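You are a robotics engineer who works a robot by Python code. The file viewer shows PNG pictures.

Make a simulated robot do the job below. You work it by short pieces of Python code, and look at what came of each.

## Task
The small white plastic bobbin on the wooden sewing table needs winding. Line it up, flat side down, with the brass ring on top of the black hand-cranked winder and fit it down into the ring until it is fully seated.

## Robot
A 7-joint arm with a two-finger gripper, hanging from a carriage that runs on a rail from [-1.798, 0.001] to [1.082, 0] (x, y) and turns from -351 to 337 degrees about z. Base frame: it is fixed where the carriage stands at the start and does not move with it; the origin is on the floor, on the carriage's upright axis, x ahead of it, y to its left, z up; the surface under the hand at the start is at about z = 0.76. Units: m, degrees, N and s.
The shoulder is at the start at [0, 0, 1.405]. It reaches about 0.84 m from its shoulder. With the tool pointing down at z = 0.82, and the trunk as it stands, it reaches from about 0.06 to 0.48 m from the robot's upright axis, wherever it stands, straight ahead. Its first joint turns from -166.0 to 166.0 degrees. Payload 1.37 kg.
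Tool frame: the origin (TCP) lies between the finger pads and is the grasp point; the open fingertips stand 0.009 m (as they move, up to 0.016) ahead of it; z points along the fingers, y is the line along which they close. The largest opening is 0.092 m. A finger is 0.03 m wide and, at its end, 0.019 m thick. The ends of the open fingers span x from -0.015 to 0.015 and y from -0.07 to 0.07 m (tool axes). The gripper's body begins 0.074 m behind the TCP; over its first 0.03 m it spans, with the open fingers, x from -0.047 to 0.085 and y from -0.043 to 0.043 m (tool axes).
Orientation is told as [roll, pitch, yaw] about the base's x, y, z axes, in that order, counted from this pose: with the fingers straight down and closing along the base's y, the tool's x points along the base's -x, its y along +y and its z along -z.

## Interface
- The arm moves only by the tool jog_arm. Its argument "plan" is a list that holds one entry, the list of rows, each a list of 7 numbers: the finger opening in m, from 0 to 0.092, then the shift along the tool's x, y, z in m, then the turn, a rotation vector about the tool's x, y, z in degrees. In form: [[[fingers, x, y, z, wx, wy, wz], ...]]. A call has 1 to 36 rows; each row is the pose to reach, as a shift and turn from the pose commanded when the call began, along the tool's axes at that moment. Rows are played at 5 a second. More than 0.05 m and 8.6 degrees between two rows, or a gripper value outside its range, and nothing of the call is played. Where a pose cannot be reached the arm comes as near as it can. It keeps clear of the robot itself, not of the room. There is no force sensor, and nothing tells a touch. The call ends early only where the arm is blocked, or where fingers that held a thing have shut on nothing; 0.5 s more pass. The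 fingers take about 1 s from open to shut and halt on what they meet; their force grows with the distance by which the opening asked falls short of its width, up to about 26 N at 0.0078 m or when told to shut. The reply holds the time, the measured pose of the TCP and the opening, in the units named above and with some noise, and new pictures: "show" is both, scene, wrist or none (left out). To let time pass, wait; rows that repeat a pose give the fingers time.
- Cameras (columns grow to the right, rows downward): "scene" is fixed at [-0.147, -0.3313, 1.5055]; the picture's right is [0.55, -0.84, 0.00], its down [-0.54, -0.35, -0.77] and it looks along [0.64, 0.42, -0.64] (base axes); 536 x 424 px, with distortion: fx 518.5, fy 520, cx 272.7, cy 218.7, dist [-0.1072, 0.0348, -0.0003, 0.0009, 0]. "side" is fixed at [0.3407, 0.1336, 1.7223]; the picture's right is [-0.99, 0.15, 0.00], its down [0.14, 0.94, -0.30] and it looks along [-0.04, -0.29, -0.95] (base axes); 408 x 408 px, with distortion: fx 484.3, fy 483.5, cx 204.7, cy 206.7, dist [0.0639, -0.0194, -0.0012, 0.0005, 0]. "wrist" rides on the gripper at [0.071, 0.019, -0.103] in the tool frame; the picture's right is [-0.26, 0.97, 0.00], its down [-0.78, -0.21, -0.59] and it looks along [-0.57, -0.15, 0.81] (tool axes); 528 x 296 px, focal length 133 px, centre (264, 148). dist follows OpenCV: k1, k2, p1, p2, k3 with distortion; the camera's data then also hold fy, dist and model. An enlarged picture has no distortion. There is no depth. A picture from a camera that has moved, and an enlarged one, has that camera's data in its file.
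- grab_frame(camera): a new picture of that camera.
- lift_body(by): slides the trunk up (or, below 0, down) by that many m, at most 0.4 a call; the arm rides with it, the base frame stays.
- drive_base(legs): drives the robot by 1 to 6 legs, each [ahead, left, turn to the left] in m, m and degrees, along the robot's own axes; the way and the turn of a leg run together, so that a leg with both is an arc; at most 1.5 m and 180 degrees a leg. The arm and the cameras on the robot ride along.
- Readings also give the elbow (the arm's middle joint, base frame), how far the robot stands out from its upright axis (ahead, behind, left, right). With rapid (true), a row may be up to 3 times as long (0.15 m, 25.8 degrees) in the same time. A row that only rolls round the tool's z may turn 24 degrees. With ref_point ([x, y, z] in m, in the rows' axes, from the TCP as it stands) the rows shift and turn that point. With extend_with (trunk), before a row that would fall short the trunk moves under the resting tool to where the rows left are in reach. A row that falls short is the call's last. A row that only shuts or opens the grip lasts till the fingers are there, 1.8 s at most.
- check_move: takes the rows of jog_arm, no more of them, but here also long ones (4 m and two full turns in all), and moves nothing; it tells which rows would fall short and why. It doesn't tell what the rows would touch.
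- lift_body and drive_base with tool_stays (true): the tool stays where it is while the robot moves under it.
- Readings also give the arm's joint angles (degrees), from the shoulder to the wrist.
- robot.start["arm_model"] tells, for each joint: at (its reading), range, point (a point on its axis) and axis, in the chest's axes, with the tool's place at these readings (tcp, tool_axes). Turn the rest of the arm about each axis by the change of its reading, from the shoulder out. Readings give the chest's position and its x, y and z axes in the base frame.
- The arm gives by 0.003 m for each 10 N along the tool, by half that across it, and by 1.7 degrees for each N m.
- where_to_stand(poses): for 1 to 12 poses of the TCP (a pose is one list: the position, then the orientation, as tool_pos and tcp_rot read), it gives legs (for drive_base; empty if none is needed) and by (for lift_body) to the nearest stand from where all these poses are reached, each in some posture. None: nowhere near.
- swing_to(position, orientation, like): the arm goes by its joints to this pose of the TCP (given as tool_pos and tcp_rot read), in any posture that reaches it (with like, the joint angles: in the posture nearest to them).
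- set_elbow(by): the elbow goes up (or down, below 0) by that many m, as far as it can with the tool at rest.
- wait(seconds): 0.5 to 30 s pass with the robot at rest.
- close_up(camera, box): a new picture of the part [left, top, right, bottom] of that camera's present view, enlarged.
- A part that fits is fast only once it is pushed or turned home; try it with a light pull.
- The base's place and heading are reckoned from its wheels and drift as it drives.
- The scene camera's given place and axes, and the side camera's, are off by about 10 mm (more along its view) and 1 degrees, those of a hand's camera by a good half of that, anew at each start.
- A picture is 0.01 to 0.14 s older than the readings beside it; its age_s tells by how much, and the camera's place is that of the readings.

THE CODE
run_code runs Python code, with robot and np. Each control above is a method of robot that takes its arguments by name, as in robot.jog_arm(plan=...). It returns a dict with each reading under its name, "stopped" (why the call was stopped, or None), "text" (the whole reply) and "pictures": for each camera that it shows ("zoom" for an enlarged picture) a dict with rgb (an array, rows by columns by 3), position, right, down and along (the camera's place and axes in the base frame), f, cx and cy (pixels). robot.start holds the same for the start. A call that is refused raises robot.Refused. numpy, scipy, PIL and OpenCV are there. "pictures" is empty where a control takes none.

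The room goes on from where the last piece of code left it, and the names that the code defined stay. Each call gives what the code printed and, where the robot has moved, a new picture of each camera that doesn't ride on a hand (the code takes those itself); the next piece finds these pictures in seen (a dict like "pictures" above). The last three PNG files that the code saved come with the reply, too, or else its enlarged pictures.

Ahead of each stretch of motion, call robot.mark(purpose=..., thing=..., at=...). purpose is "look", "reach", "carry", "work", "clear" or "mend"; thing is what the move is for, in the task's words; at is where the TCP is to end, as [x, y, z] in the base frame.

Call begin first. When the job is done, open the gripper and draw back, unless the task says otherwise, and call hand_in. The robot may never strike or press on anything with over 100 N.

Request:
begin()

```text
The code runs in /workdir/runs/start0.
time_s: 0.0
tool_pos: [0.3479, 0.1144, 1.1037]
tcp_rot: [0.1, 0.1, 0.0]
grip_width: 0.0917
joint angles: [-27.7, -28.4, 93.5, 50.0, 0.0, -115.2, 27.7]
elbow: [0.074, 0.0375, 1.233]
trunk travel left (down, up): [-0.444, 0.216]
robot x, y, heading: [-0.0025, 0.0007, 0.1]
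stands out: [0.394, 0.147, 0.216, 0.119]
chest position: [0.0002, -0.0007, 1.4048]
chest axes: [[1.0, 0.0, 0.0], [0.0, 1.0, 0.0], [0.0, 0.0, 1.0]]
at 0 s; pictures: scene, side
```

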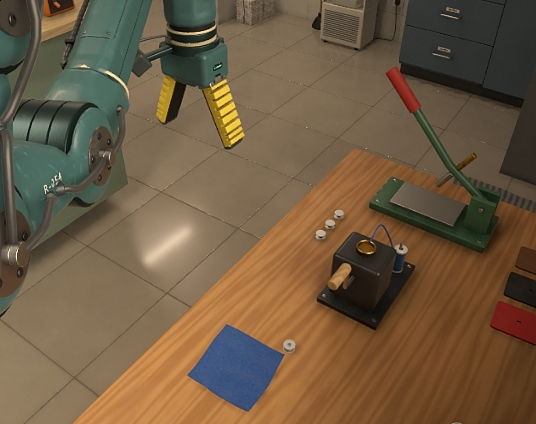

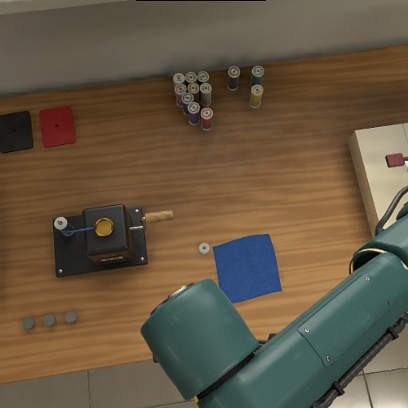

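```python
import cv2, json
from PIL import Image
print({k:v for k,v in robot.start.items() if k not in ('pictures',)})
for k,p in robot.start['pictures'].items():
    print(k,{a:b for a,b in p.items() if a!='rgb'})
Z={}
def zoom(cam,box,name):
    r=robot.close_up(camera=cam,box=box)
    p=r['pictures']['zoom']; Z[name]=p
    Image.fromarray(p['rgb']).save(name+'.png')
    print(name,p['rgb'].shape,{a:b for a,b in p.items() if a!='rgb'})
    return p
zoom('scene',[255,315,325,375],'b_scene')
zoom('side',[175,220,235,280],'b_side')
zoom('scene',[305,200,425,330],'w_scene')
```

```text
{'stopped': None, 'text': 'time_s: 0.0\ntool_pos: [0.3479, 0.1144, 1.1037]\ntcp_rot: [0.1, 0.1, 0.0]\ngrip_width: 0.0917\njoint angles: [-27.7, -28.4, 93.5, 50.0, 0.0, -115.2, 27.7]\nelbow: [0.074, 0.0375, 1.233]\ntrunk travel left (down, up): [-0.444, 0.216]\nrobot x, y, heading: [-0.0025, 0.0007, 0.1]\nstands out: [0.394, 0.147, 0.216, 0.119]\nchest position: [0.0002, -0.0007, 1.4048]\nchest axes: [[1.0, 0.0, 0.0], [0.0, 1.0, 0.0], [0.0, 0.0, 1.0]]', 'time_s': 0.0, 'tool_pos': [0.3479, 0.1144, 1.1037], 'tcp_rot': [0.1, 0.1, 0.0], 'grip_width': 0.0917, 'joint angles': [-27.7, -28.4, 93.5, 50.0, 0.0, -115.2, 27.7], 'elbow': [0.074, 0.0375, 1.233], 'trunk travel left (down, up)': [-0.444, 0.216], 'robot x, y, heading': [-0.0025, 0.0007, 0.1], 'stands out': [0.394, 0.147, 0.216, 0.119], 'chest position': [0.0002, -0.0007, 1.4048], 'chest axes': [[1.0, 0.0, 0.0], [0.0, 1.0, 0.0], [0.0, 0.0, 1.0]], 'arm_model': {'at': [-27.65, -28.39, 93.52, 50.03, 0.0, -115.16, 27.65], 'range': [[-164.0, 164.0], [-66.0, 124.0], [-26.0, 95.0], [2.0, 147.0], [-164.0, 164.0], [-115.0, 115.0], [-172.0, 172.0]], 'point': [[0.0, 0.0, 0.0983], [0.0, 0.0, 0.0], [-0.0656, -0.0344, -0.1371], [0.0727, 0.0381, -0.1709], [0.1606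, 0.0842, -0.163], [0.3474, 0.1138, -0.0787], [0.3474, 0.1138, -0.1487]], 'axis': [[0.0, 0.0, -1.0], [0.4641, -0.8858, 0.0], [0.4641, -0.8858, 0.0], [0.4641, -0.8858, 0.0], [0.8017, 0.42, 0.4253], [0.4641, -0.8858, 0.0], [0.0001, 0.0, -1.0]], 'slides': [False, False, False, False, False, False, False], 'tcp': [0.3474, 0.1139, -0.3017], 'tool_axes': [[-1.0, 0.0, -0.0001], [0.0, 1.0, 0.0], [0.0001, 0.0, -1.0]]}}
scene {'position': array([-0.147 , -0.3313,  1.5055]), 'right': array([ 0.5463, -0.8376,  0.    ]), 'down': array([-0.5388, -0.3515, -0.7656]), 'along': array([ 0.6413,  0.4183, -0.6433]), 'f': 518.5, 'cx': 272.7, 'cy': 218.7, 'fy': 520.0, 'dist': array([-0.1072,  0.0348, -0.0003,  0.0009,  0.    ]), 'model': 'radial', 'age_s': 0.083}
wrist {'position': array([0.2756, 0.1338, 1.2054]), 'right': array([ 0.2628,  0.9649, -0.0017]), 'down': array([ 0.7798, -0.2114,  0.5891]), 'along': array([ 0.5682, -0.1561, -0.808 ]), 'f': 132.8, 'cx': 264.0, 'cy': 148.0, 'age_s': 0.085}
side {'position': array([0.3407, 0.1336, 1.7223]), 'right': array([-0.9885,  0.151 ,  0.    ]), 'down': array([ 0.1441,  0.9437, -0.2977]), 'along': array([-0.0449, -0.2943, -0.9547]), 'f': 484.3, 'cx': 204.7, 'cy': 206.7, 'fy': 483.5, 'dist': array([ 0.0639, -0.0194, -0.0012,  0.0005,  0.    ]), 'model': 'radial', 'age_s': 0.073}
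b_scene (421, 536, 3) {'position': array([-0.147 , -0.3313,  1.5055]), 'right': array([ 0.5463, -0.8376,  0.    ]), 'down': array([-0.5388, -0.3515, -0.7656]), 'along': array([ 0.6413,  0.4183, -0.6433]), 'f': 3570.8, 'cx': 147.5, 'cy': -663.7, 'age_s': 0.083}
b_side (408, 408, 3) {'position': array([0.3407, 0.1336, 1.7223]), 'right': array([-0.9885,  0.151 ,  0.    ]), 'down': array([ 0.1441,  0.9437, -0.2977]), 'along': array([-0.0449, -0.2943, -0.9547]), 'f': 3292.1, 'cx': 201.7, 'cy': -90.7, 'age_s': 0.073}
w_scene (421, 536, 3) {'position': array([-0.147 , -0.3313,  1.5055]), 'right': array([ 0.5463, -0.8376,  0.    ]), 'down': array([-0.5388, -0.3515, -0.7656]), 'along': array([ 0.6413,  0.4183, -0.6433]), 'f': 1663.0, 'cx': -31.4, 'cy': 60.1, 'age_s': 0.083}
at 0 s; pictures: b_scene.png, b_side.png, w_scene.png
```

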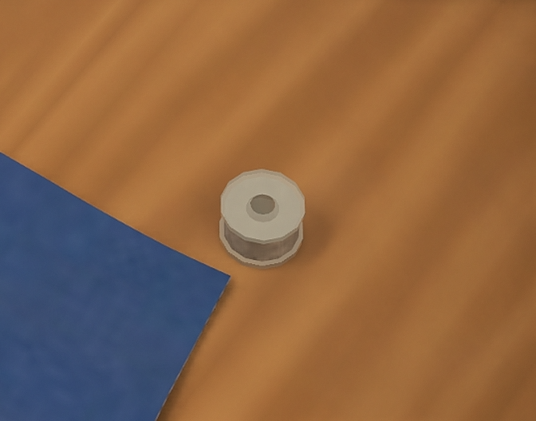

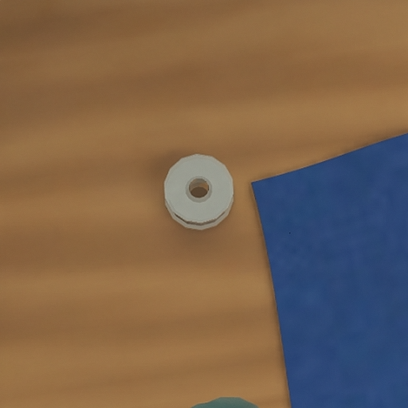

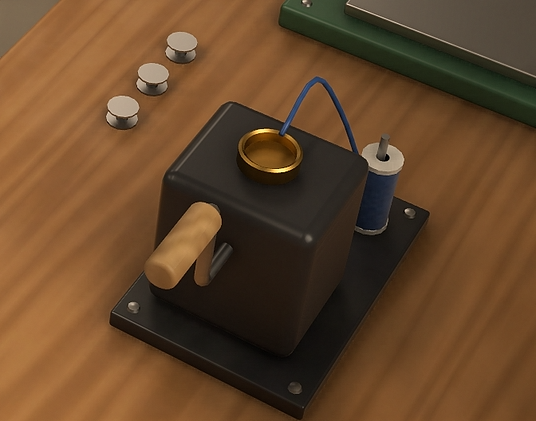

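```python
zoom('scene',[340,215,410,270],'r_scene')
zoom('side',[70,195,138,263],'r_side')
zoom('side',[10,170,190,350],'w_side')
```

```text
r_scene (421, 536, 3) {'position': array([-0.147 , -0.3313,  1.5055]), 'right': array([ 0.5463, -0.8376,  0.    ]), 'down': array([-0.5388, -0.3515, -0.7656]), 'along': array([ 0.6413,  0.4183, -0.6433]), 'f': 3913.6, 'cx': -508.7, 'cy': 30.0, 'age_s': 0.083}
r_side (408, 408, 3) {'position': array([0.3407, 0.1336, 1.7223]), 'right': array([-0.9885,  0.151 ,  0.    ]), 'down': array([ 0.1441,  0.9437, -0.2977]), 'along': array([-0.0449, -0.2943, -0.9547]), 'f': 2902.3, 'cx': 805.1, 'cy': 70.2, 'age_s': 0.073}
w_side (408, 408, 3) {'position': array([0.3407, 0.1336, 1.7223]), 'right': array([-0.9885,  0.151 ,  0.    ]), 'down': array([ 0.1441,  0.9437, -0.2977]), 'along': array([-0.0449, -0.2943, -0.9547]), 'f': 1099.8, 'cx': 439.6, 'cy': 83.3, 'age_s': 0.073}
at 0 s; pictures: r_scene.png, r_side.png, w_side.png
```

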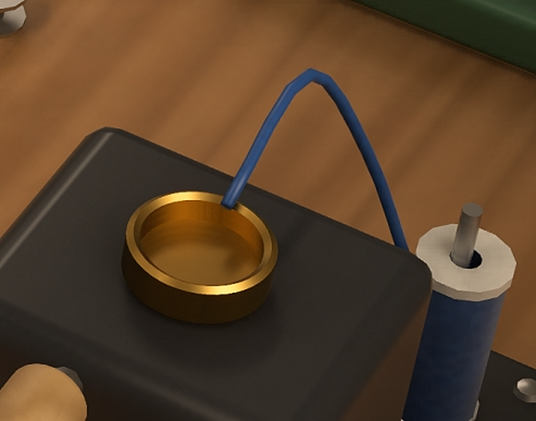

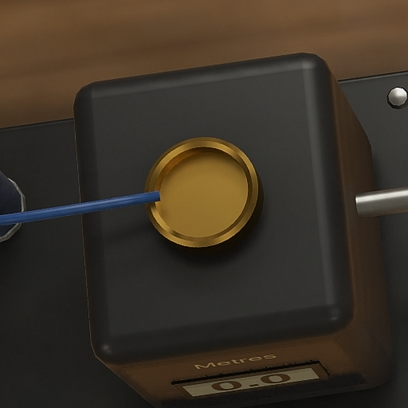

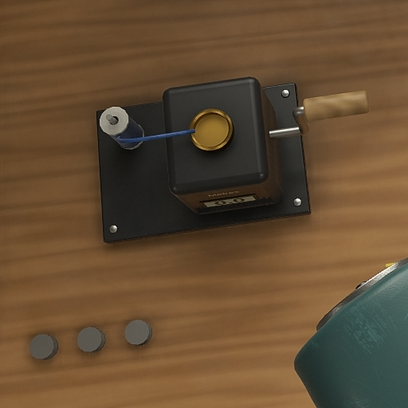

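```python
def ray(p,u,v):
    if 'dist' in p:
        K=np.array([[p['f'],0,p['cx']],[0,p['fy'],p['cy']],[0,0,1.]])
        x,y=cv2.undistortPoints(np.array([[[u,v]]],float),K,np.array(p['dist']))[0,0]
    else:
        x=(u-p['cx'])/p['f'];y=(v-p['cy'])/p['f']
    d=x*np.array(p['right'])+y*np.array(p['down'])+np.array(p['along'])
    return np.array(p['position']),d/np.linalg.norm(d)
def tri(rs):
    A=np.zeros((3,3));b=np.zeros(3)
    for o,d in rs:
        M=np.eye(3)-np.outer(d,d);A+=M;b+=M@o
    X=np.linalg.solve(A,b)
    return X,[np.linalg.norm(np.cross(X-o,d)) for o,d in rs]
def onz(r,z):
    o,d=r;return o+d*(z-o[2])/d[2]
def proj(p,X):
    d=np.array(X)-p['position'];z=d@p['along']
    return np.stack([p['cx']+p['f']*(d@p['right'])/z,p['cy']+p['f']*(d@p['down'])/z],-1)
B,e=tri([ray(Z['b_scene'],262.5,204.5),ray(Z['b_side'],199,187.5)]);print('bobbin top',B,e)
Rg,e=tri([ray(Z['r_scene'],202,241),ray(Z['r_side'],202,192)]);print('ring top',Rg,e)
print('bob dia',85/3570.8*((B-Z['b_scene']['position'])@Z['b_scene']['along']),69/3292*((B-Z['b_side']['position'])@Z['b_side']['along']))
print('ring od',153/3913*((Rg-Z['b_scene']['position'])@Z['b_scene']['along']),113/2902*((Rg-Z['b_side']['position'])@Z['b_side']['along']))
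print('cloth corner',tri([ray(Z['b_scene'],231,277),ray(Z['b_side'],252,182)]))
w=robot.grab_frame(camera='wrist')['pictures']['wrist']
Image.fromarray(w['rgb']).resize((1056,592),Image.LANCZOS).save('w.png')
print(proj(w,B),proj(w,Rg))
```

```text
bobbin top [ 0.30917659 -0.06904613  0.79087412] [np.float64(0.0018320786663929016), np.float64(0.0018320786663928873)]
ring top [ 0.48335886 -0.11116971  0.8979787 ] [np.float64(0.0011227444127956759), np.float64(0.0011227444127957264)]
bob dia 0.020518394204369454 0.0199179114902027
ring od 0.034687875791797135 0.033199489154500224
cloth corner (array([ 0.29326575, -0.07033262,  0.78142769]), [np.float64(0.001929172500519194), np.float64(0.0019291725005191607)])
[199.88705648  87.69707744] [204.52172771 158.7291051 ]
at 0 s; pictures: w.png
```

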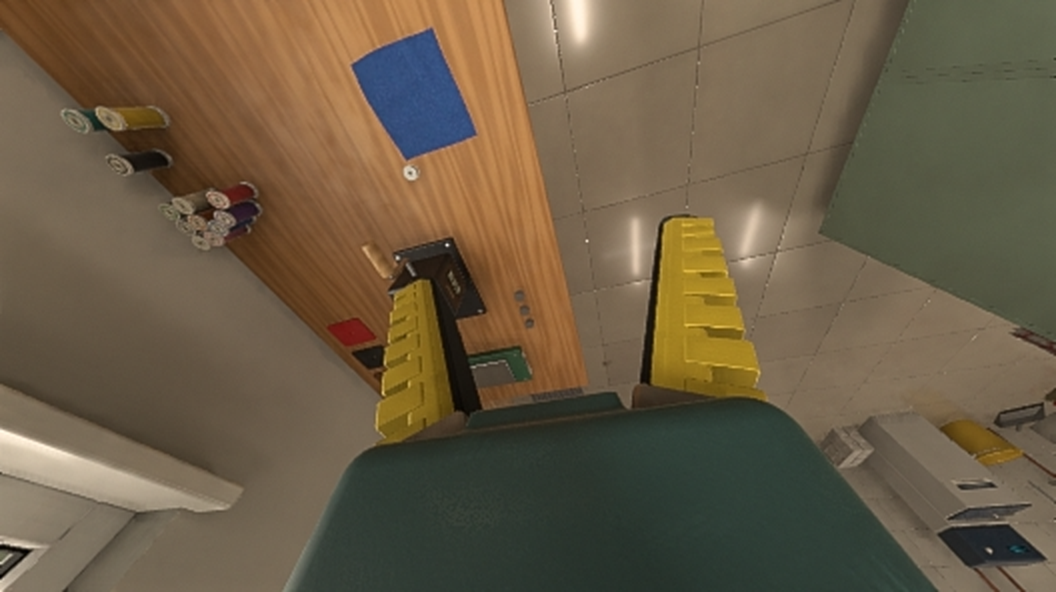

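```python
zoom('wrist',[165,50,253,100],'b_w0')
def up(name,box,s,out):
    im=Image.fromarray(Z[name]['rgb']).crop(box); im=im.resize((im.width*s,im.height*s),Image.BICUBIC); im.save(out)
up('r_scene',(110,175,290,335),5,'a.png')
up('r_side',(132,122,272,262),6,'b.png')
```

```text
b_w0 (296, 528, 3) {'position': array([0.2756, 0.1338, 1.2054]), 'right': array([ 0.2628,  0.9649, -0.0017]), 'down': array([ 0.7798, -0.2114,  0.5891]), 'along': array([ 0.5682, -0.1561, -0.808 ]), 'f': 786.1, 'cx': 589.6, 'cy': 580.2, 'age_s': 0.085}
at 0 s; pictures: b_w0.png, a.png, b.png
```

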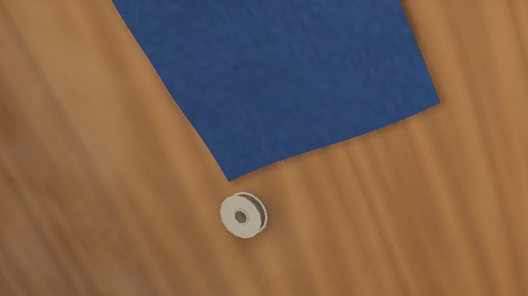

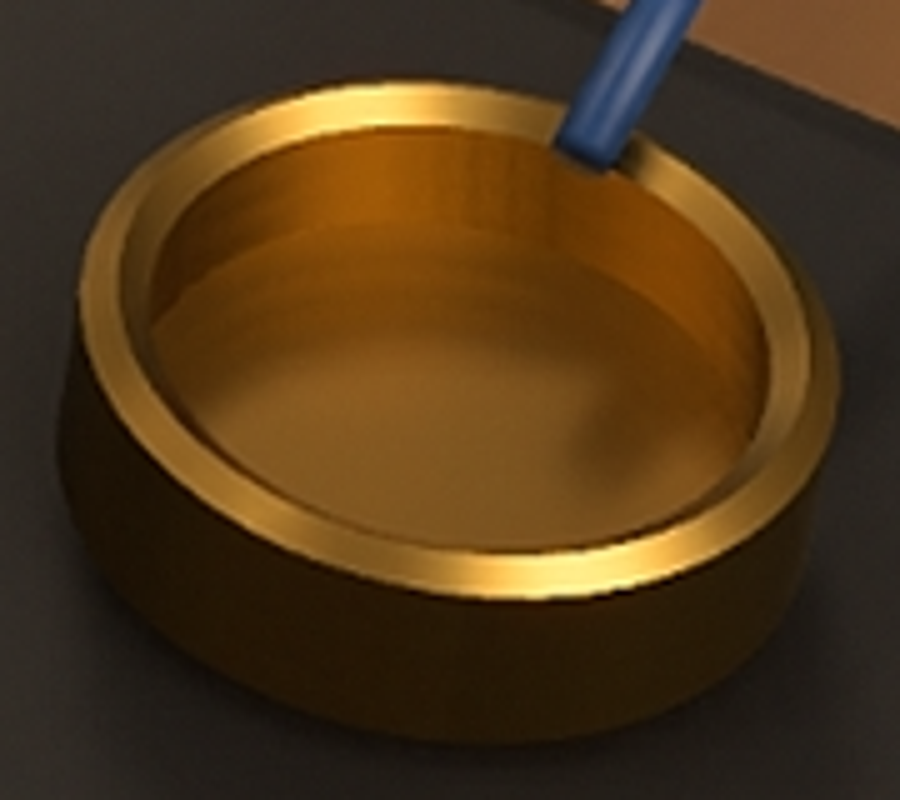

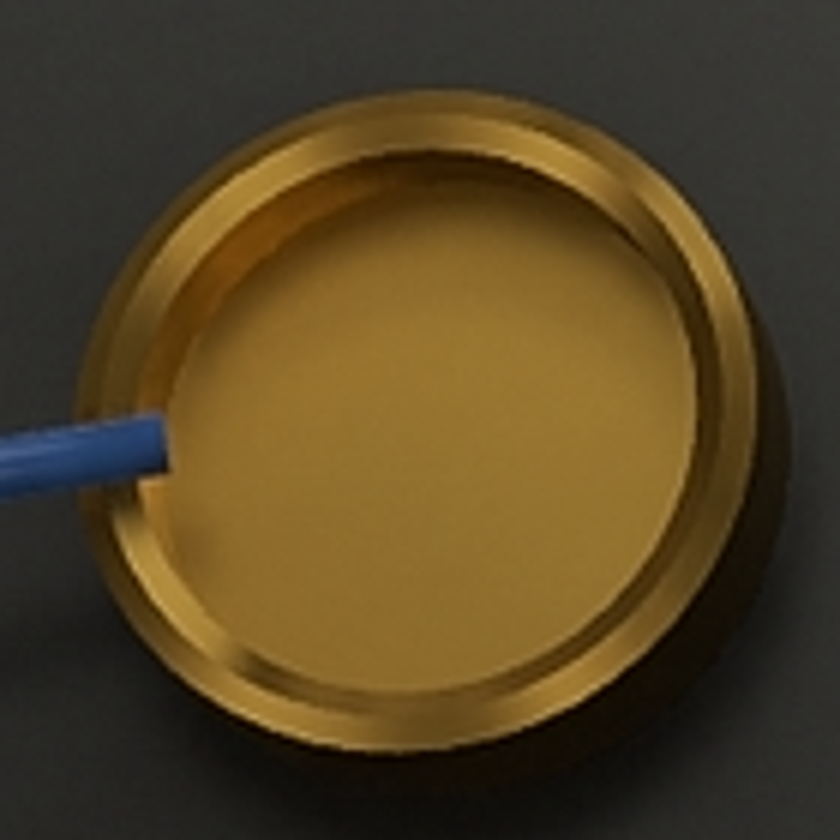

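```python
rs=[ray(Z['b_scene'],262.5,204.5),ray(Z['b_side'],199,187.5),ray(Z['b_w0'],241,217)]
print(tri(rs))
for z in (0.765,0.771,0.78):
    print(z,[onz(r,z).round(4) for r in rs])
from scipy.spatial.transform import Rotation as Rot
R0=np.diag([-1.,1,-1])
def Rtool(rpy): return Rot.from_euler('xyz',rpy,degrees=True).as_matrix()@R0
p0=np.array(robot.start['tool_pos'])
rows=[[0.04,*(R0.T@(np.array(q)-p0)),0,0,0] for q in ([0.315,-0.06,0.85],[0.315,-0.06,0.78],[0.33,-0.065,0.93],[0.495,-0.11,0.94],[0.495,-0.11,0.89])]
print(robot.check_move(plan=[rows])['text'])
print(robot.where_to_stand(poses=[[0.315,-0.06,0.78,0,0,0],[0.50,-0.11,0.885,0,0,0],[0.50,-0.11,0.95,0,0,0]])['text'])
zoom('scene',[135,40,275,160],'g_scene0')
zoom('wrist',[300,85,406,145],'g_w0r')
zoom('wrist',[170,105,290,173],'g_w0l')
```

```text
(array([ 0.31175405, -0.06521651,  0.78083118]), [np.float64(0.0021831333096635087), np.float64(0.00746447948735568), np.float64(0.007051764727739936)])
0.765 [array([ 0.3243, -0.0582,  0.765 ]), array([ 0.3095, -0.0761,  0.765 ]), array([ 0.3129, -0.0646,  0.765 ])]
0.771 [array([ 0.3205, -0.0605,  0.771 ]), array([ 0.3097, -0.0748,  0.771 ]), array([ 0.3124, -0.0619,  0.771 ])]
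0.78 [array([ 0.3147, -0.0638,  0.78  ]), array([ 0.31  , -0.0728,  0.78  ]), array([ 0.3116, -0.0579,  0.78  ])]
every row is in reach
legs: [[0.0753, 0.0, 0.0]]
by: -0.1
g_scene0 (421, 536, 3) {'position': array([-0.147 , -0.3313,  1.5055]), 'right': array([ 0.5463, -0.8376,  0.    ]), 'down': array([-0.5388, -0.3515, -0.7656]), 'along': array([ 0.6413,  0.4183, -0.6433]), 'f': 1771.6, 'cx': 504.1, 'cy': 621.1, 'age_s': 0.083}
g_w0r (296, 528, 3) {'position': array([0.2756, 0.1338, 1.2054]), 'right': array([ 0.2628,  0.9649, -0.0017]), 'down': array([ 0.7798, -0.2114,  0.5891]), 'along': array([ 0.5682, -0.1561, -0.808 ]), 'f': 655.0, 'cx': -175.1, 'cy': 310.8, 'age_s': 0.085}
g_w0l (296, 528, 3) {'position': array([0.2756, 0.1338, 1.2054]), 'right': array([ 0.2628,  0.9649, -0.0017]), 'down': array([ 0.7798, -0.2114,  0.5891]), 'along': array([ 0.5682, -0.1561, -0.808 ]), 'f': 578.0, 'cx': 412.0, 'cy': 187.2, 'age_s': 0.085}
at 0 s; pictures: scene, side, g_scene0.png, g_w0r.png, g_w0l.png
```

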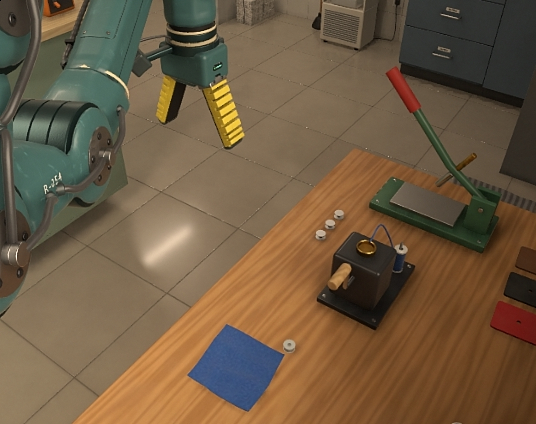

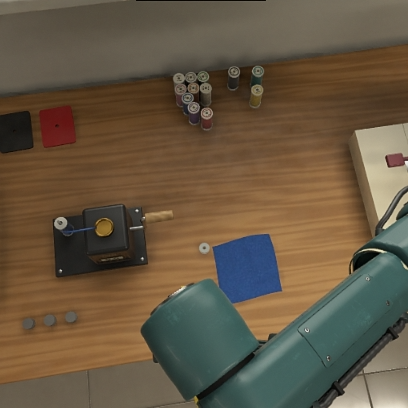

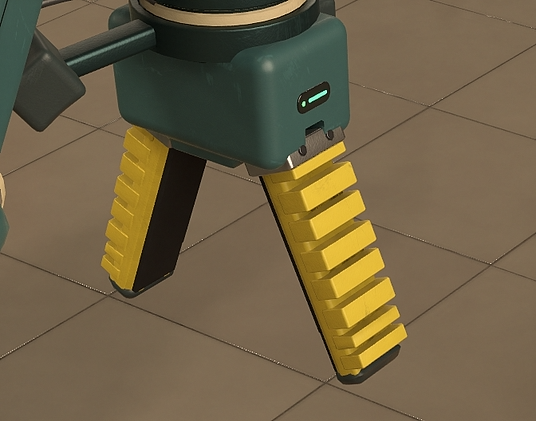

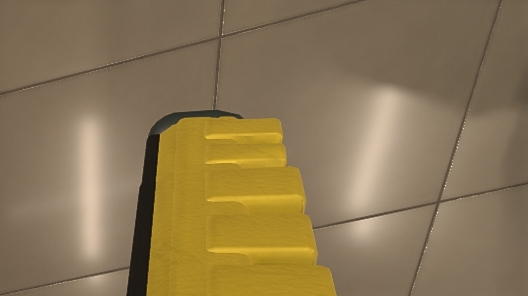

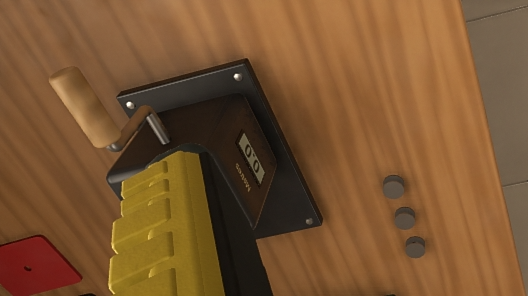

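```python
print('handle tip',tri([ray(Z['w_scene'],162,272),ray(Z['w_side'],368,102)]), tri([ray(Z['w_scene'],162,272),ray(Z['w_side'],368,102),ray(Z['g_w0l'],63,72)]))
print('thread end',tri([ray(Z['r_scene'],227,204),ray(Z['r_side'],160,196)]))
print('thread top',tri([ray(Z['w_scene'],317,79),ray(Z['w_side'],140,138)]))
print('spool top',tri([ray(Z['w_scene'],386,137),ray(Z['w_side'],110,116)]))
rows=[[0.04,*(R0.T@(np.array(q)-p0)),0,0,0] for q in ([0.315,-0.06,0.85],[0.315,-0.06,0.775],[0.33,-0.065,0.93],[0.51,-0.11,0.94],[0.51,-0.11,0.875])]
print(robot.check_move(plan=[rows])['text'])
zoom('scene',[200,105,270,160],'tip_r0')
zoom('scene',[135,80,205,135],'tip_l0')
zoom('scene',[175,310,315,420],'c_scene')
```

```text
handle tip (array([ 0.35990621, -0.11004085,  0.91401536]), [np.float64(0.001236145331678485), np.float64(0.0012361453316785782)]) (array([ 0.36274163, -0.10653317,  0.90150006]), [np.float64(0.006883405096657823), np.float64(0.006850384611127757), np.float64(0.009277242523187861)])
thread end (array([ 0.49535605, -0.11132303,  0.90012958]), [np.float64(0.0012848713135164436), np.float64(0.0012848713135163925)])
thread top (array([ 0.53679361, -0.11091333,  0.90848547]), [np.float64(0.0027228137084102967), np.float64(0.0027228137084101983)])
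spool top (array([ 0.571056  , -0.14723442,  0.85747562]), [np.float64(0.0014363938824727474), np.float64(0.0014363938824727544)])
every row is in reach
tip_r0 (421, 536, 3) {'position': array([-0.147 , -0.3313,  1.5055]), 'right': array([ 0.5463, -0.8376,  0.    ]), 'down': array([-0.5388, -0.3515, -0.7656]), 'along': array([ 0.6413,  0.4183, -0.6433]), 'f': 3926.2, 'cx': 555.4, 'cy': 864.4, 'age_s': 0.083}
tip_l0 (421, 536, 3) {'position': array([-0.147 , -0.3313,  1.5055]), 'right': array([ 0.5463, -0.8376,  0.    ]), 'down': array([-0.5388, -0.3515, -0.7656]), 'along': array([ 0.6413,  0.4183, -0.6433]), 'f': 3860.2, 'cx': 1041.9, 'cy': 1045.0, 'age_s': 0.083}
c_scene (421, 536, 3) {'position': array([-0.147 , -0.3313,  1.5055]), 'right': array([ 0.5463, -0.8376,  0.    ]), 'down': array([-0.5388, -0.3515, -0.7656]), 'along': array([ 0.6413,  0.4183, -0.6433]), 'f': 1924.2, 'cx': 373.5, 'cy': -339.1, 'age_s': 0.083}
at 0 s; pictures: scene, side, tip_r0.png, tip_l0.png, c_scene.png
```

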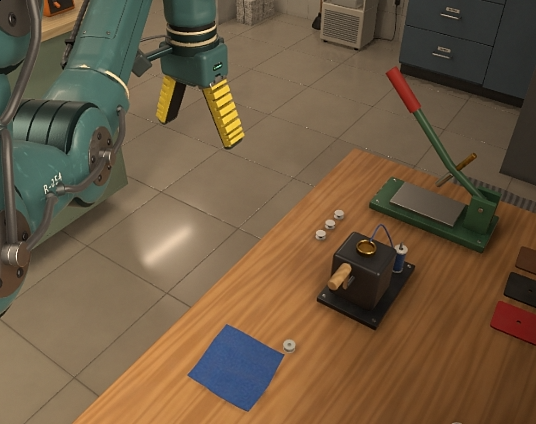

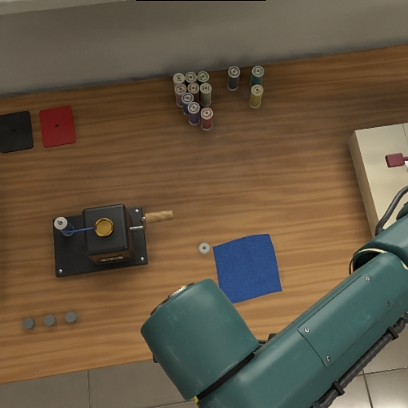

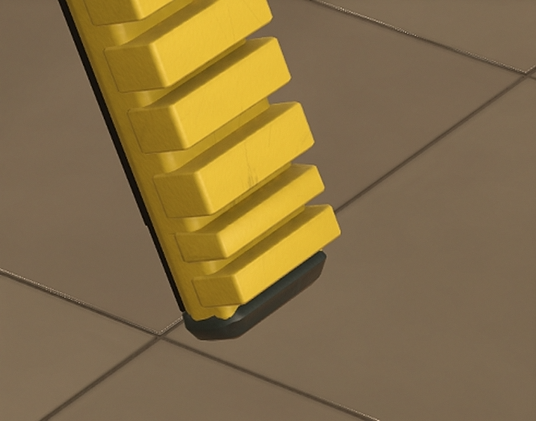

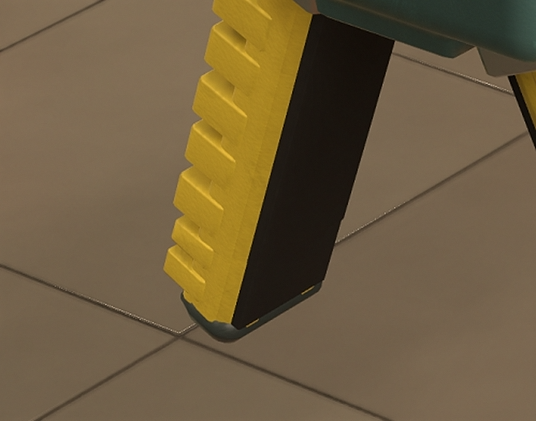

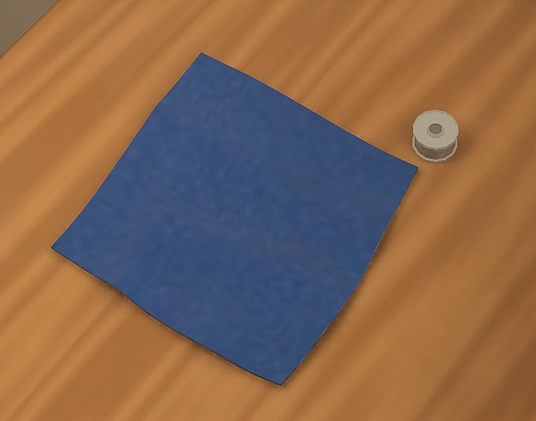

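```python
cmd=np.array([0.3476,0.1141,1.1034]); gcmd=0.092
LOG=[]
def play(pts,gs,show='wrist'):
    global cmd,gcmd,last
    rows=[[float(g),*map(float,R0.T@(np.array(q)-cmd)),0,0,0] for q,g in zip(pts,gs)]
    r=robot.jog_arm(plan=[rows],show=show)
    cmd=np.array(pts[-1],float);gcmd=gs[-1];last=r;LOG.append((cmd.copy(),gcmd,r))
    print('cmd',cmd.round(4),'stopped',r['stopped']);print(r['text'])
    return r
def ease(n):
    t=np.arange(1,n+1)/n;return t*t*(3-2*t)
def bez(ctrl,n):
    ts=np.linspace(0,1,400);P=[np.tile(np.array(c,float),(400,1)) for c in ctrl]
    while len(P)>1: P=[(1-ts[:,None])*a+ts[:,None]*b for a,b in zip(P[:-1],P[1:])]
    P=P[0];s=np.r_[0,np.cumsum(np.linalg.norm(np.diff(P,axis=0),axis=1))];s/=s[-1]
    return np.stack([np.interp(ease(n),s,P[:,i]) for i in range(3)],1)
tgt=np.array([0.313,-0.063,0.86])
robot.mark(purpose='reach',thing='white plastic bobbin',at=[0.313,-0.063,0.783])
pts=bez([cmd,[0.313,-0.063,0.98],tgt],13)
r=play(pts,0.092+(0.036-0.092)*ease(13))
w1=r['pictures']['wrist'];print({a:b for a,b in w1.items() if a!='rgb'})
Image.fromarray(w1['rgb']).resize((1056,592),Image.LANCZOS).save('w.png')
```

```text
cmd [ 0.313 -0.063  0.86 ] stopped None
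time_s: 3.1
tool_pos: [0.3127, -0.0626, 0.86]
tcp_rot: [-0.1, 0.0, 0.2]
grip_width: 0.0374
joint angles: [0.5, -33.2, 67.8, 45.8, -0.1, -80.4, -0.6]
elbow: [0.0321, 0.002, 1.1648]
joints allow a turn about the tool's z of: [170.0, -170.0]
trunk travel left (down, up): [-0.444, 0.216]
robot x, y, heading: [-0.0025, 0.0007, 0.1]
stands out: [0.36, 0.153, 0.094, 0.119]
chest position: [0.0002, -0.0007, 1.4048]
chest axes: [[1.0, 0.0, 0.0], [0.0, 1.0, 0.0], [0.0, 0.0, 1.0]]
{'position': array([ 0.2403, -0.0433,  0.9622]), 'right': array([ 0.2598,  0.9656, -0.002 ]), 'down': array([ 0.7805, -0.2088,  0.5893]), 'along': array([ 0.5687, -0.1546, -0.8079]), 'f': 132.8, 'cx': 264.0, 'cy': 148.0, 'age_s': 0.073}
at 3 s; pictures: scene, side, w.png
```

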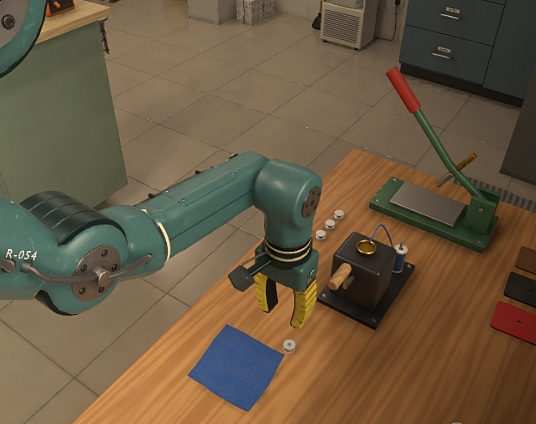

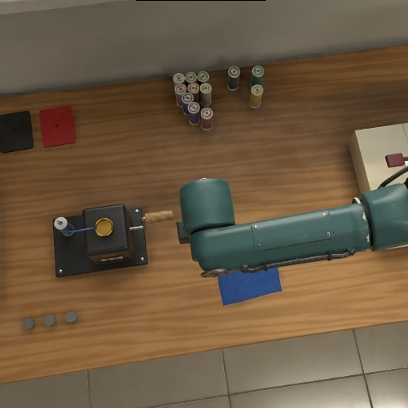

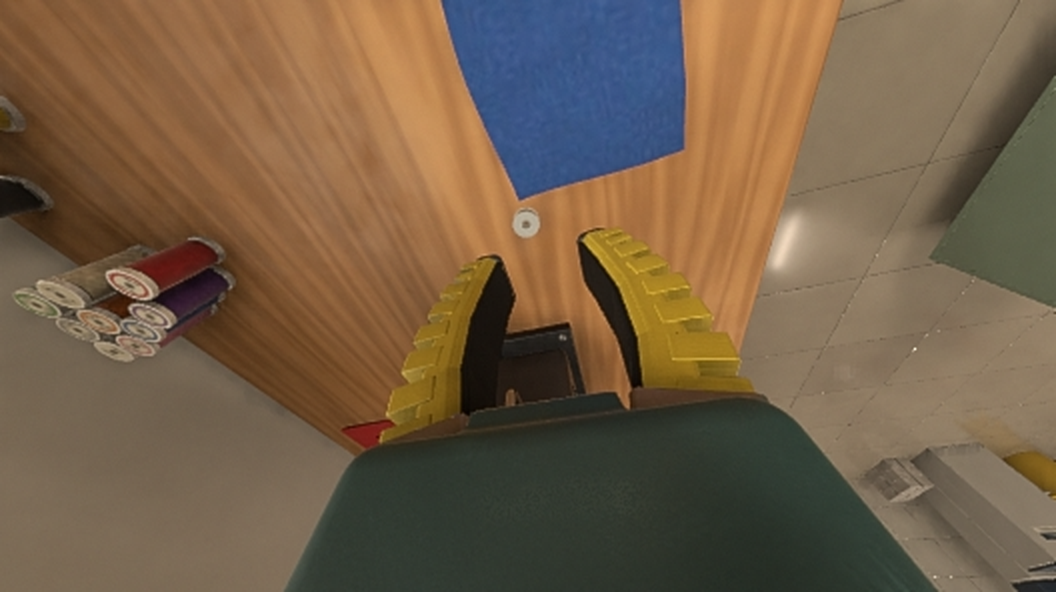

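```python
zoom('wrist',[222,98,322,154],'b_w1')
zoom('scene',[240,285,335,360],'g_scene1')
zoom('side',[140,175,240,275],'g_side1')
for n in ('b_w1','g_scene1','g_side1'):
    im=Image.fromarray(Z[n]['rgb']);im.resize((im.width*2,im.height*2),Image.BICUBIC).save(n+'.png')
```

```text
b_w1 (296, 528, 3) {'position': array([ 0.2403, -0.0433,  0.9622]), 'right': array([ 0.2598,  0.9656, -0.002 ]), 'down': array([ 0.7805, -0.2088,  0.5893]), 'along': array([ 0.5687, -0.1546, -0.8079]), 'f': 701.1, 'cx': 221.8, 'cy': 264.2, 'age_s': 0.073}
g_scene1 (421, 536, 3) {'position': array([-0.147 , -0.3313,  1.5055]), 'right': array([ 0.5463, -0.8376,  0.    ]), 'down': array([-0.5388, -0.3515, -0.7656]), 'along': array([ 0.6413,  0.4183, -0.6433]), 'f': 2875.3, 'cx': 185.4, 'cy': -367.5, 'age_s': 0.07}
g_side1 (408, 408, 3) {'position': array([0.3407, 0.1336, 1.7223]), 'right': array([-0.9885,  0.151 ,  0.    ]), 'down': array([ 0.1441,  0.9437, -0.2977]), 'along': array([-0.0449, -0.2943, -0.9547]), 'f': 1972.7, 'cx': 263.7, 'cy': 129.3, 'age_s': 0.094}
at 3 s; pictures: b_w1.png, g_scene1.png, g_side1.png
```

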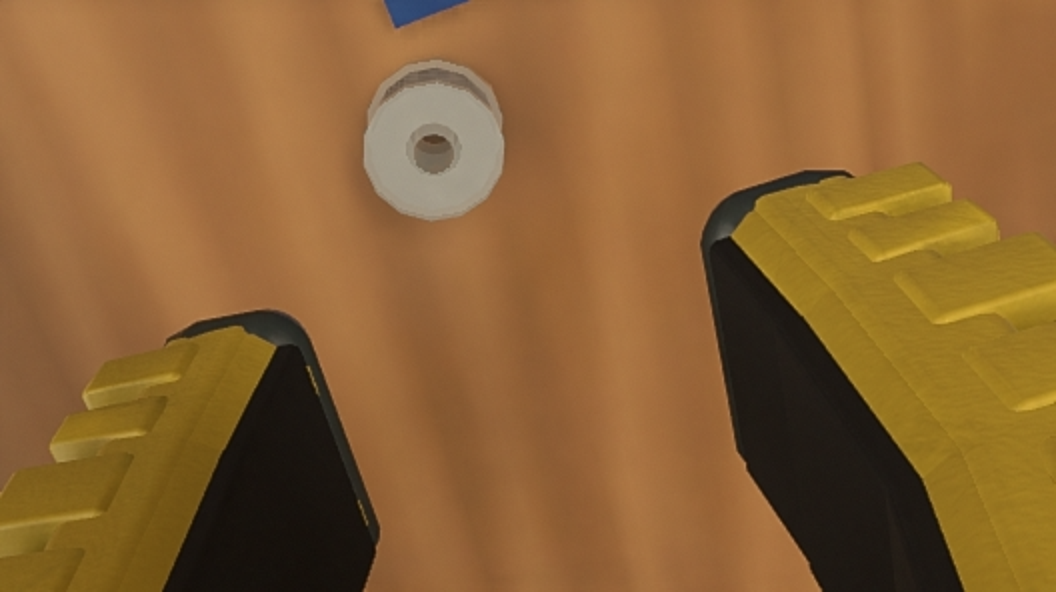

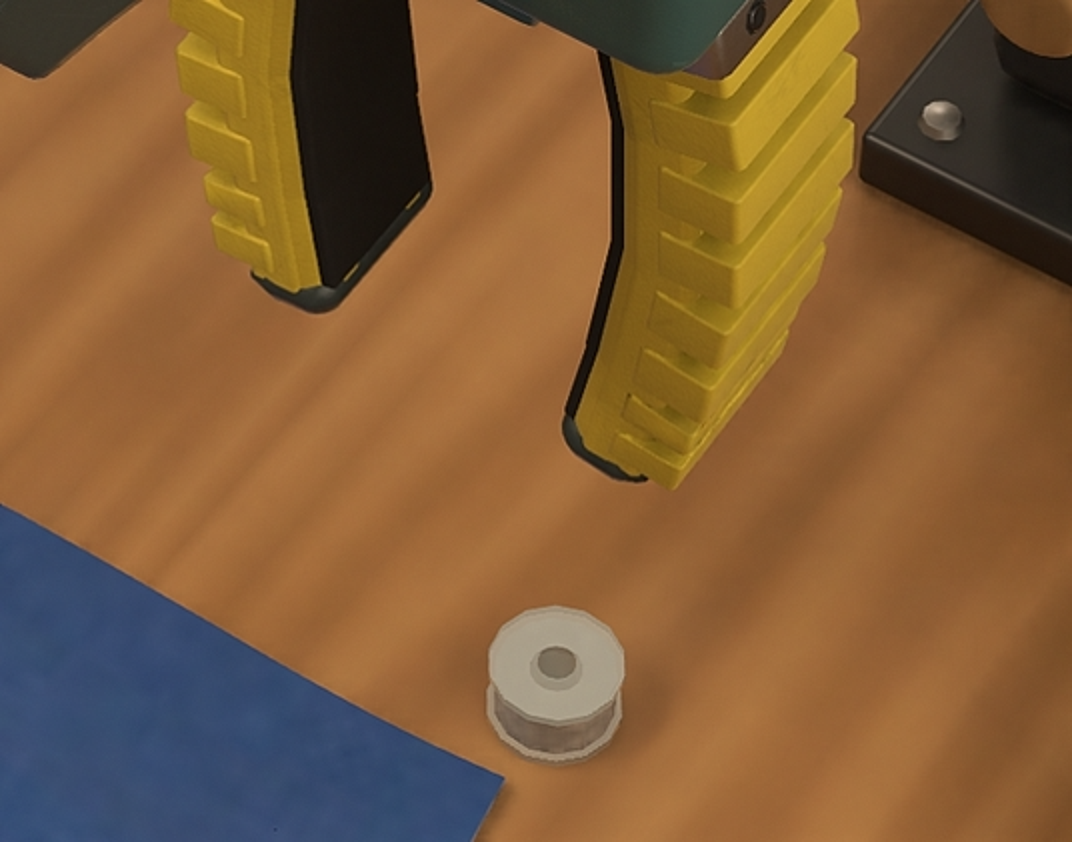

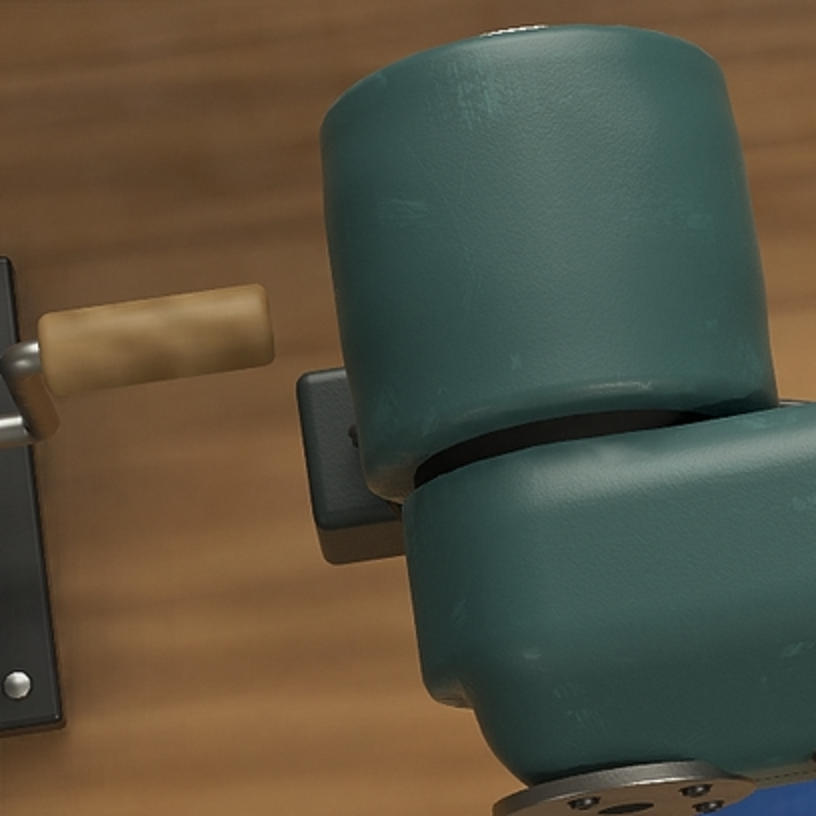

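```python
zoom('wrist',[240,40,360,108],'c_w1')
zoom('wrist',[225,155,313,205],'k_w1')
im=Image.fromarray(Z['w_side']['rgb']);im.resize((im.width*2,im.height*2),Image.BICUBIC).save('a.png')
```

```text
c_w1 (296, 528, 3) {'position': array([ 0.2403, -0.0433,  0.9622]), 'right': array([ 0.2598,  0.9656, -0.002 ]), 'down': array([ 0.7805, -0.2088,  0.5893]), 'along': array([ 0.5687, -0.1546, -0.8079]), 'f': 578.0, 'cx': 107.3, 'cy': 470.1, 'age_s': 0.073}
k_w1 (296, 528, 3) {'position': array([ 0.2403, -0.0433,  0.9622]), 'right': array([ 0.2598,  0.9656, -0.002 ]), 'down': array([ 0.7805, -0.2088,  0.5893]), 'along': array([ 0.5687, -0.1546, -0.8079]), 'f': 786.1, 'cx': 234.4, 'cy': -41.4, 'age_s': 0.073}
at 3 s; pictures: c_w1.png, k_w1.png, a.png
```

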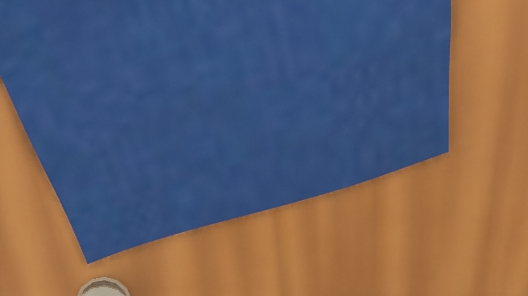

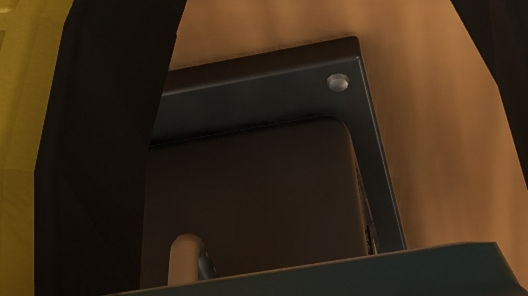

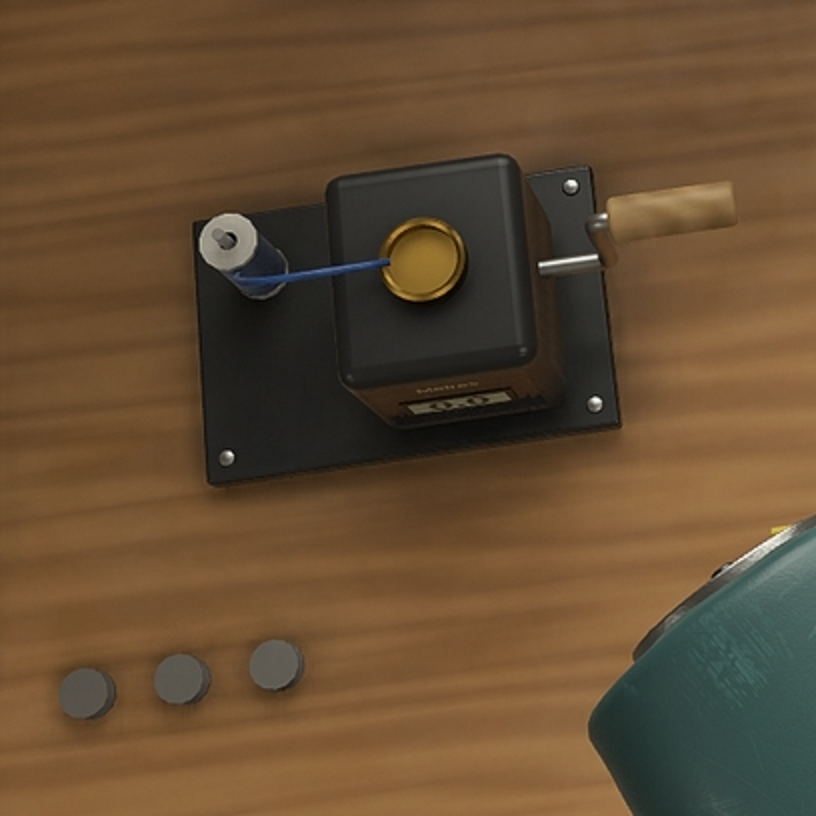

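```python
from scipy.optimize import least_squares
def camR(p): return np.stack([p['right'],p['down'],p['along']],1)
def ortho(M):
    U,_,V=np.linalg.svd(M);return U@V
POSE={0:(np.array([0.3477,0.1142,1.1035]),),1:(np.array([0.3129,-0.0628,0.86]),)}
cs=[];Rs=[]
for rr,p in ((robot.start,Z['b_w0']),(LOG[0][2],Z['b_w1'])):
    Rt=Rtool(rr['tcp_rot']);cs.append(Rt.T@(p['position']-np.array(rr['tool_pos'])));Rs.append(Rt.T@camR(p))
print(cs);cW=np.mean(cs,0);RW=ortho(sum(Rs))
CAM={'b_scene':'scene','w_scene':'scene','r_scene':'scene','c_scene':'scene','g_scene0':'scene','g_scene1':'scene','tip_l0':'scene','tip_r0':'scene',
 'b_side':'side','r_side':'side','w_side':'side','g_side1':'side','b_w0':0,'g_w0l':0,'g_w0r':0,'b_w1':1,'c_w1':1,'k_w1':1}
OBS={'bob':[('b_scene',262.5,204.5),('b_side',199,187.5),('b_w0',240.7,217),('b_w1',216.8,76.8),('g_scene1',278.3,331.3)],
 'ring':[('r_scene',202,241),('r_side',202,192)],
 'c1':[('b_scene',231,277),('b_side',252,182),('b_w0',230,182),('b_w1',198,14.3),('g_scene1',252.5,389)],
 'c2':[('c_scene',202,52.5),('b_w0',440,102),('c_w1',448.5,152)],
 's1':[('w_scene',134,307),('w_side',297.7,202),('g_w0l',238,76.5),('k_w1',338,83)],
 's2':[('w_scene',295,388),('w_side',285.5,93.3),('g_w0l',130.5,105)],
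 's3':[('w_side',113.3,228.8),('g_w0l',308.7,221.3)],
 'm1':[('w_scene',123,106),('w_side',137.3,332),('g_w0l',393.5,187.5)],
 'm2':[('w_scene',153,73),('w_side',90,339),('g_w0l',404.5,219)],
 'm3':[('w_scene',181.5,41),('w_side',42.3,346),('g_w0l',415,248)],
}
# finger pad end corners: (pose, sign x, sign y, picture, u, v) ; a shared, (b,c) per pose
FOBS=[(1,1,-1,'b_w1',149,173),(1,-1,-1,'b_w1',188.5,272.5),(1,1,1,'b_w1',355,124),(1,-1,1,'b_w1',371,228.5),
 (1,1,1,'g_scene1',166.5,144),(1,-1,1,'g_scene1',215.5,92),(1,1,-1,'g_scene1',283,206.5),
 (0,1,1,'tip_l0',238,328),(0,-1,1,'tip_l0',323,280),(0,1,-1,'tip_r0',180,310),(0,1,1,'g_w0r',148,135)]
def campose(c,P):
    if c in('scene','side'):
        p=robot.start['pictures'][c];e=P[c];R=ortho(camR(p))
        return p['position']+R@e[:3],R@Rot.from_rotvec(e[3:]).as_matrix()
    t,Rt=toolpose(c,P);e=P['wrist']
    return t+Rt@(cW+RW@e[:3]),Rt@RW@Rot.from_rotvec(e[3:]).as_matrix()
def toolpose(c,P):
    e=P.get(('T',c),np.zeros(6));return POSE[c][0]+e[:3],Rot.from_rotvec(e[3:]).as_matrix()@R0
def pr(n,X,P):
    o,R=campose(CAM[n],P);q=(np.array(X)-o)@R;p=Z[n]
    return np.stack([p['cx']+p['f']*q[...,0]/q[...,2],p['cy']+p['f']*q[...,1]/q[...,2]],-1)
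def cray(n,u,v,P):
    o,R=campose(CAM[n],P);p=Z[n];d=R@np.array([(u-p['cx'])/p['f'],(v-p['cy'])/p['f'],1]);return o,d/np.linalg.norm(d)
FP={0:[0.048,0.006],1:[0.0187,0.012]}
def BA(verbose=True):
    P0={'scene':np.zeros(6),'side':np.zeros(6),'wrist':np.zeros(6),'a':np.array([0.014])}
    for c in POSE: P0[('T',c)]=np.zeros(6)
    for c in FP: P0[('F',c)]=np.array(FP[c])
    for k,ob in OBS.items(): P0[k]=tri([ray(Z[n],u,v) for n,u,v in ob])[0]
    keys=list(P0);idx=np.cumsum([0]+[len(P0[k]) for k in keys])
    un=lambda x:{k:x[idx[i]:idx[i+1]] for i,k in enumerate(keys)}
    def res(x):
        P=un(x);r=[]
        for c in('scene','side'): r+=list(P[c]/np.array([.007,.007,.014,.012,.012,.012]))
        r+=list(P['wrist']/np.array([.004,.004,.006,.007,.007,.007]))
        for c in POSE: r+=list(P[('T',c)]/np.array([.0004]*3+[.002]*3))
        r.append((P['a'][0]-.014)/.002)
        for c in FP: r+=list((P[('F',c)]-FP[c])/np.array([.003,.002]))
        for k,ob in OBS.items():
            for n,u,v in ob: r+=list((pr(n,P[k],P)-[u,v])/1.0)
        for c,sx,sy,n,u,v in FOBS:
            t,Rt=toolpose(c,P);b,cc=P[('F',FG.get(c,c))]
            r+=list((pr(n,t+Rt@np.array([sx*P['a'][0],sy*b,cc]),P)-[u,v])/1.8)
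        return np.array(r)
    s=least_squares(res,np.concatenate([P0[k] for k in keys]),x_scale=0.001)
    P=un(s.x);sd=un(np.sqrt(np.diag(np.linalg.inv(s.jac.T@s.jac))))
    if verbose:
        print('cost',2*s.cost,len(s.fun)-len(s.x),'max',np.abs(s.fun).max())
        for k in keys: print(k,P[k].round(4),sd[k].round(4))
    return P
FG={}
P=BA()
print('handle',tri([cray('w_scene',162,272,P),cray('w_side',368,102,P)]))
for z in (0.95,0.965,0.98): print(z,[onz(cray('g_side1',u/2,v/2,P),z).round(3) for u,v in((297,378),(318,528))])
```

```text
[array([ 0.07247739,  0.01957725, -0.10153964]), array([ 0.07233219,  0.0193742 , -0.10223397])]
cost 42.41724653149944 58 max 1.8767520181124004
scene [ 0.0021  0.0088  0.0236 -0.0083  0.0047 -0.0201] [0.0036 0.0035 0.0024 0.0042 0.0046 0.002 ]
side [-0.0053 -0.0005  0.0103 -0.0038 -0.0023 -0.0005] [0.0051 0.0053 0.0036 0.0056 0.0054 0.0042]
wrist [-0.0072  0.0055  0.002  -0.0047 -0.0035  0.0021] [0.0005 0.001  0.0016 0.0035 0.0032 0.0031]
a [0.0118] [0.0002]
('T', 0) [ 0.     -0.      0.0001  0.0001 -0.0008 -0.0012] [0.0004 0.0004 0.0004 0.0017 0.0018 0.0018]
('T', 1) [-0.      0.     -0.0001 -0.0006  0.0009  0.001 ] [0.0004 0.0004 0.0004 0.0019 0.0018 0.0018]
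('F', 0) [0.0536 0.0075] [0.0004 0.0014]
('F', 1) [0.0189 0.0101] [0.0002 0.0014]
bob [ 0.3172 -0.0741  0.7684] [0.0009 0.0006 0.0019]
ring [ 0.4916 -0.1146  0.8777] [0.0013 0.0009 0.0019]
c1 [ 0.3015 -0.0755  0.7588] [0.0009 0.0006 0.0019]
c2 [0.298  0.0428 0.7588] [0.001  0.0007 0.002 ]
s1 [ 0.4418 -0.0699  0.7703] [0.0012 0.0008 0.0021]
s2 [ 0.4415 -0.1697  0.7699] [0.0013 0.001  0.0023]
s3 [ 0.6008 -0.0699  0.7728] [0.0024 0.0017 0.0043]
m1 [0.5876 0.0199 0.768 ] [0.002  0.0013 0.003 ]
m2 [0.6272 0.0196 0.7681] [0.0022 0.0014 0.0032]
m3 [0.6668 0.0195 0.7685] [0.0025 0.0015 0.0034]
handle (array([ 0.3670897 , -0.11412507,  0.89437908]), [np.float64(0.0010715830866097325), np.float64(0.0010715830866098465)])
0.95 [array([ 0.361, -0.085,  0.95 ]), array([ 0.361, -0.054,  0.95 ])]
0.965 [array([ 0.361, -0.081,  0.965]), array([ 0.361, -0.05 ,  0.965])]
0.98 [array([ 0.361, -0.077,  0.98 ]), array([ 0.361, -0.047,  0.98 ])]
at 3 s; pictures: none, as the robot has not moved
```

```python
def circ(c,r,n=72):
    t=np.linspace(0,2*np.pi,n,endpoint=False);return np.array(c)+r*np.stack([np.cos(t),np.sin(t),0*t],1)
def overlay(n,curves,box,s,out=None):
    im=np.array(Image.fromarray(Z[n]['rgb']).crop(box).resize(((box[2]-box[0])*s,(box[3]-box[1])*s),Image.BICUBIC))
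    cols=[(255,0,0),(0,255,0),(0,160,255),(255,0,255),(255,255,255)]
    for i,C in enumerate(curves):
        for u,v in pr(n,C,P): cv2.circle(im,(int(round((u-box[0])*s)),int(round((v-box[1])*s))),1,cols[i%5],-1)
    if out: Image.fromarray(im).save(out)
    return im
b=P['bob'];g=P['ring'];dz=lambda d:np.array([0,0,d])
cb=[circ(b,.0103),circ(b-dz(.0115),.0103)]
Image.fromarray(np.hstack([overlay('b_scene',cb,(205,160,320,275),5),overlay('b_w1',cb,(160,15,275,130),5)])).save('a.png')
cr=[circ(g,.0158),circ(g-dz(.0015),.0142),circ(g-dz(.0078),.0142),circ(g-dz(.0015),.0174),circ(g-dz(.0105),.0174)]
Image.fromarray(np.hstack([overlay('r_scene',cr,(110,175,290,335),4),overlay('r_side',cr,(122,112,282,272),4)])).save('b.png')
def prof(n,uv,c,x):
    t,Rt=toolpose(c,P);o,d=cray(n,*uv,P);o=Rt.T@(o-t);d=Rt.T@d
    return ((o+d*(x-o[0])/d[0])*1000).round(1)
for uv in [(612,125),(612,245),(567,413),(563,435),(580,458),(628,481),(646,480),(676,490)]: print('scene -y',uv,prof('g_scene1',np.array(uv)/2,1,.0125))
for uv in [(305,70),(333,288),(320,313),(275,300),(252,273),(219,250)]: print('scene +y',uv,prof('g_scene1',np.array(uv)/2,1,.0125))
for uv in [(710,248),(702,240),(712,210),(735,190),(805,171),(845,171),(920,163)]: print('wrist +y',uv,prof('b_w1',np.array(uv)/2,1,.0125),prof('b_w1',np.array(uv)/2,1,.014))
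up('g_scene1',(100,60,400,260),4,'c.png')
```

```text
scene -y (612, 125) [ 12.5 -23.7 -53.5]
scene -y (612, 245) [ 12.5 -24.9 -30.3]
scene -y (567, 413) [ 12.5 -19.7   8.7]
scene -y (563, 435) [ 12.5 -19.3  13.8]
scene -y (580, 458) [ 12.5 -22.2  16.7]
scene -y (628, 481) [ 12.5 -30.   16.1]
scene -y (646, 480) [ 12.5 -32.8  13.9]
scene -y (676, 490) [ 12.5 -37.5  12.6]
scene +y (305, 70) [ 12.5  24.3 -33.5]
scene +y (333, 288) [12.5 19.   8.7]
scene +y (320, 313) [12.5 21.1 15.6]
scene +y (275, 300) [12.5 28.7 18.1]
scene +y (252, 273) [12.5 32.7 14.9]
scene +y (219, 250) [12.5 38.4 13.7]
wrist +y (710, 248) [12.5 18.9  8.1] [14.  18.7  5.1]
wrist +y (702, 240) [12.5 18.5 10. ] [14.  18.3  6.9]
wrist +y (712, 210) [12.5 20.1 15.3] [14.  19.9 12.2]
wrist +y (735, 190) [12.5 22.7 18.2] [14.  22.4 15. ]
wrist +y (805, 171) [12.5 29.1 18.5] [14.  28.6 15.2]
wrist +y (845, 171) [12.5 32.3 16.4] [14.  31.7 13.3]
wrist +y (920, 163) [12.5 38.3 14.3] [14.  37.6 11.2]
at 3 s; pictures: a.png, b.png, c.png
```

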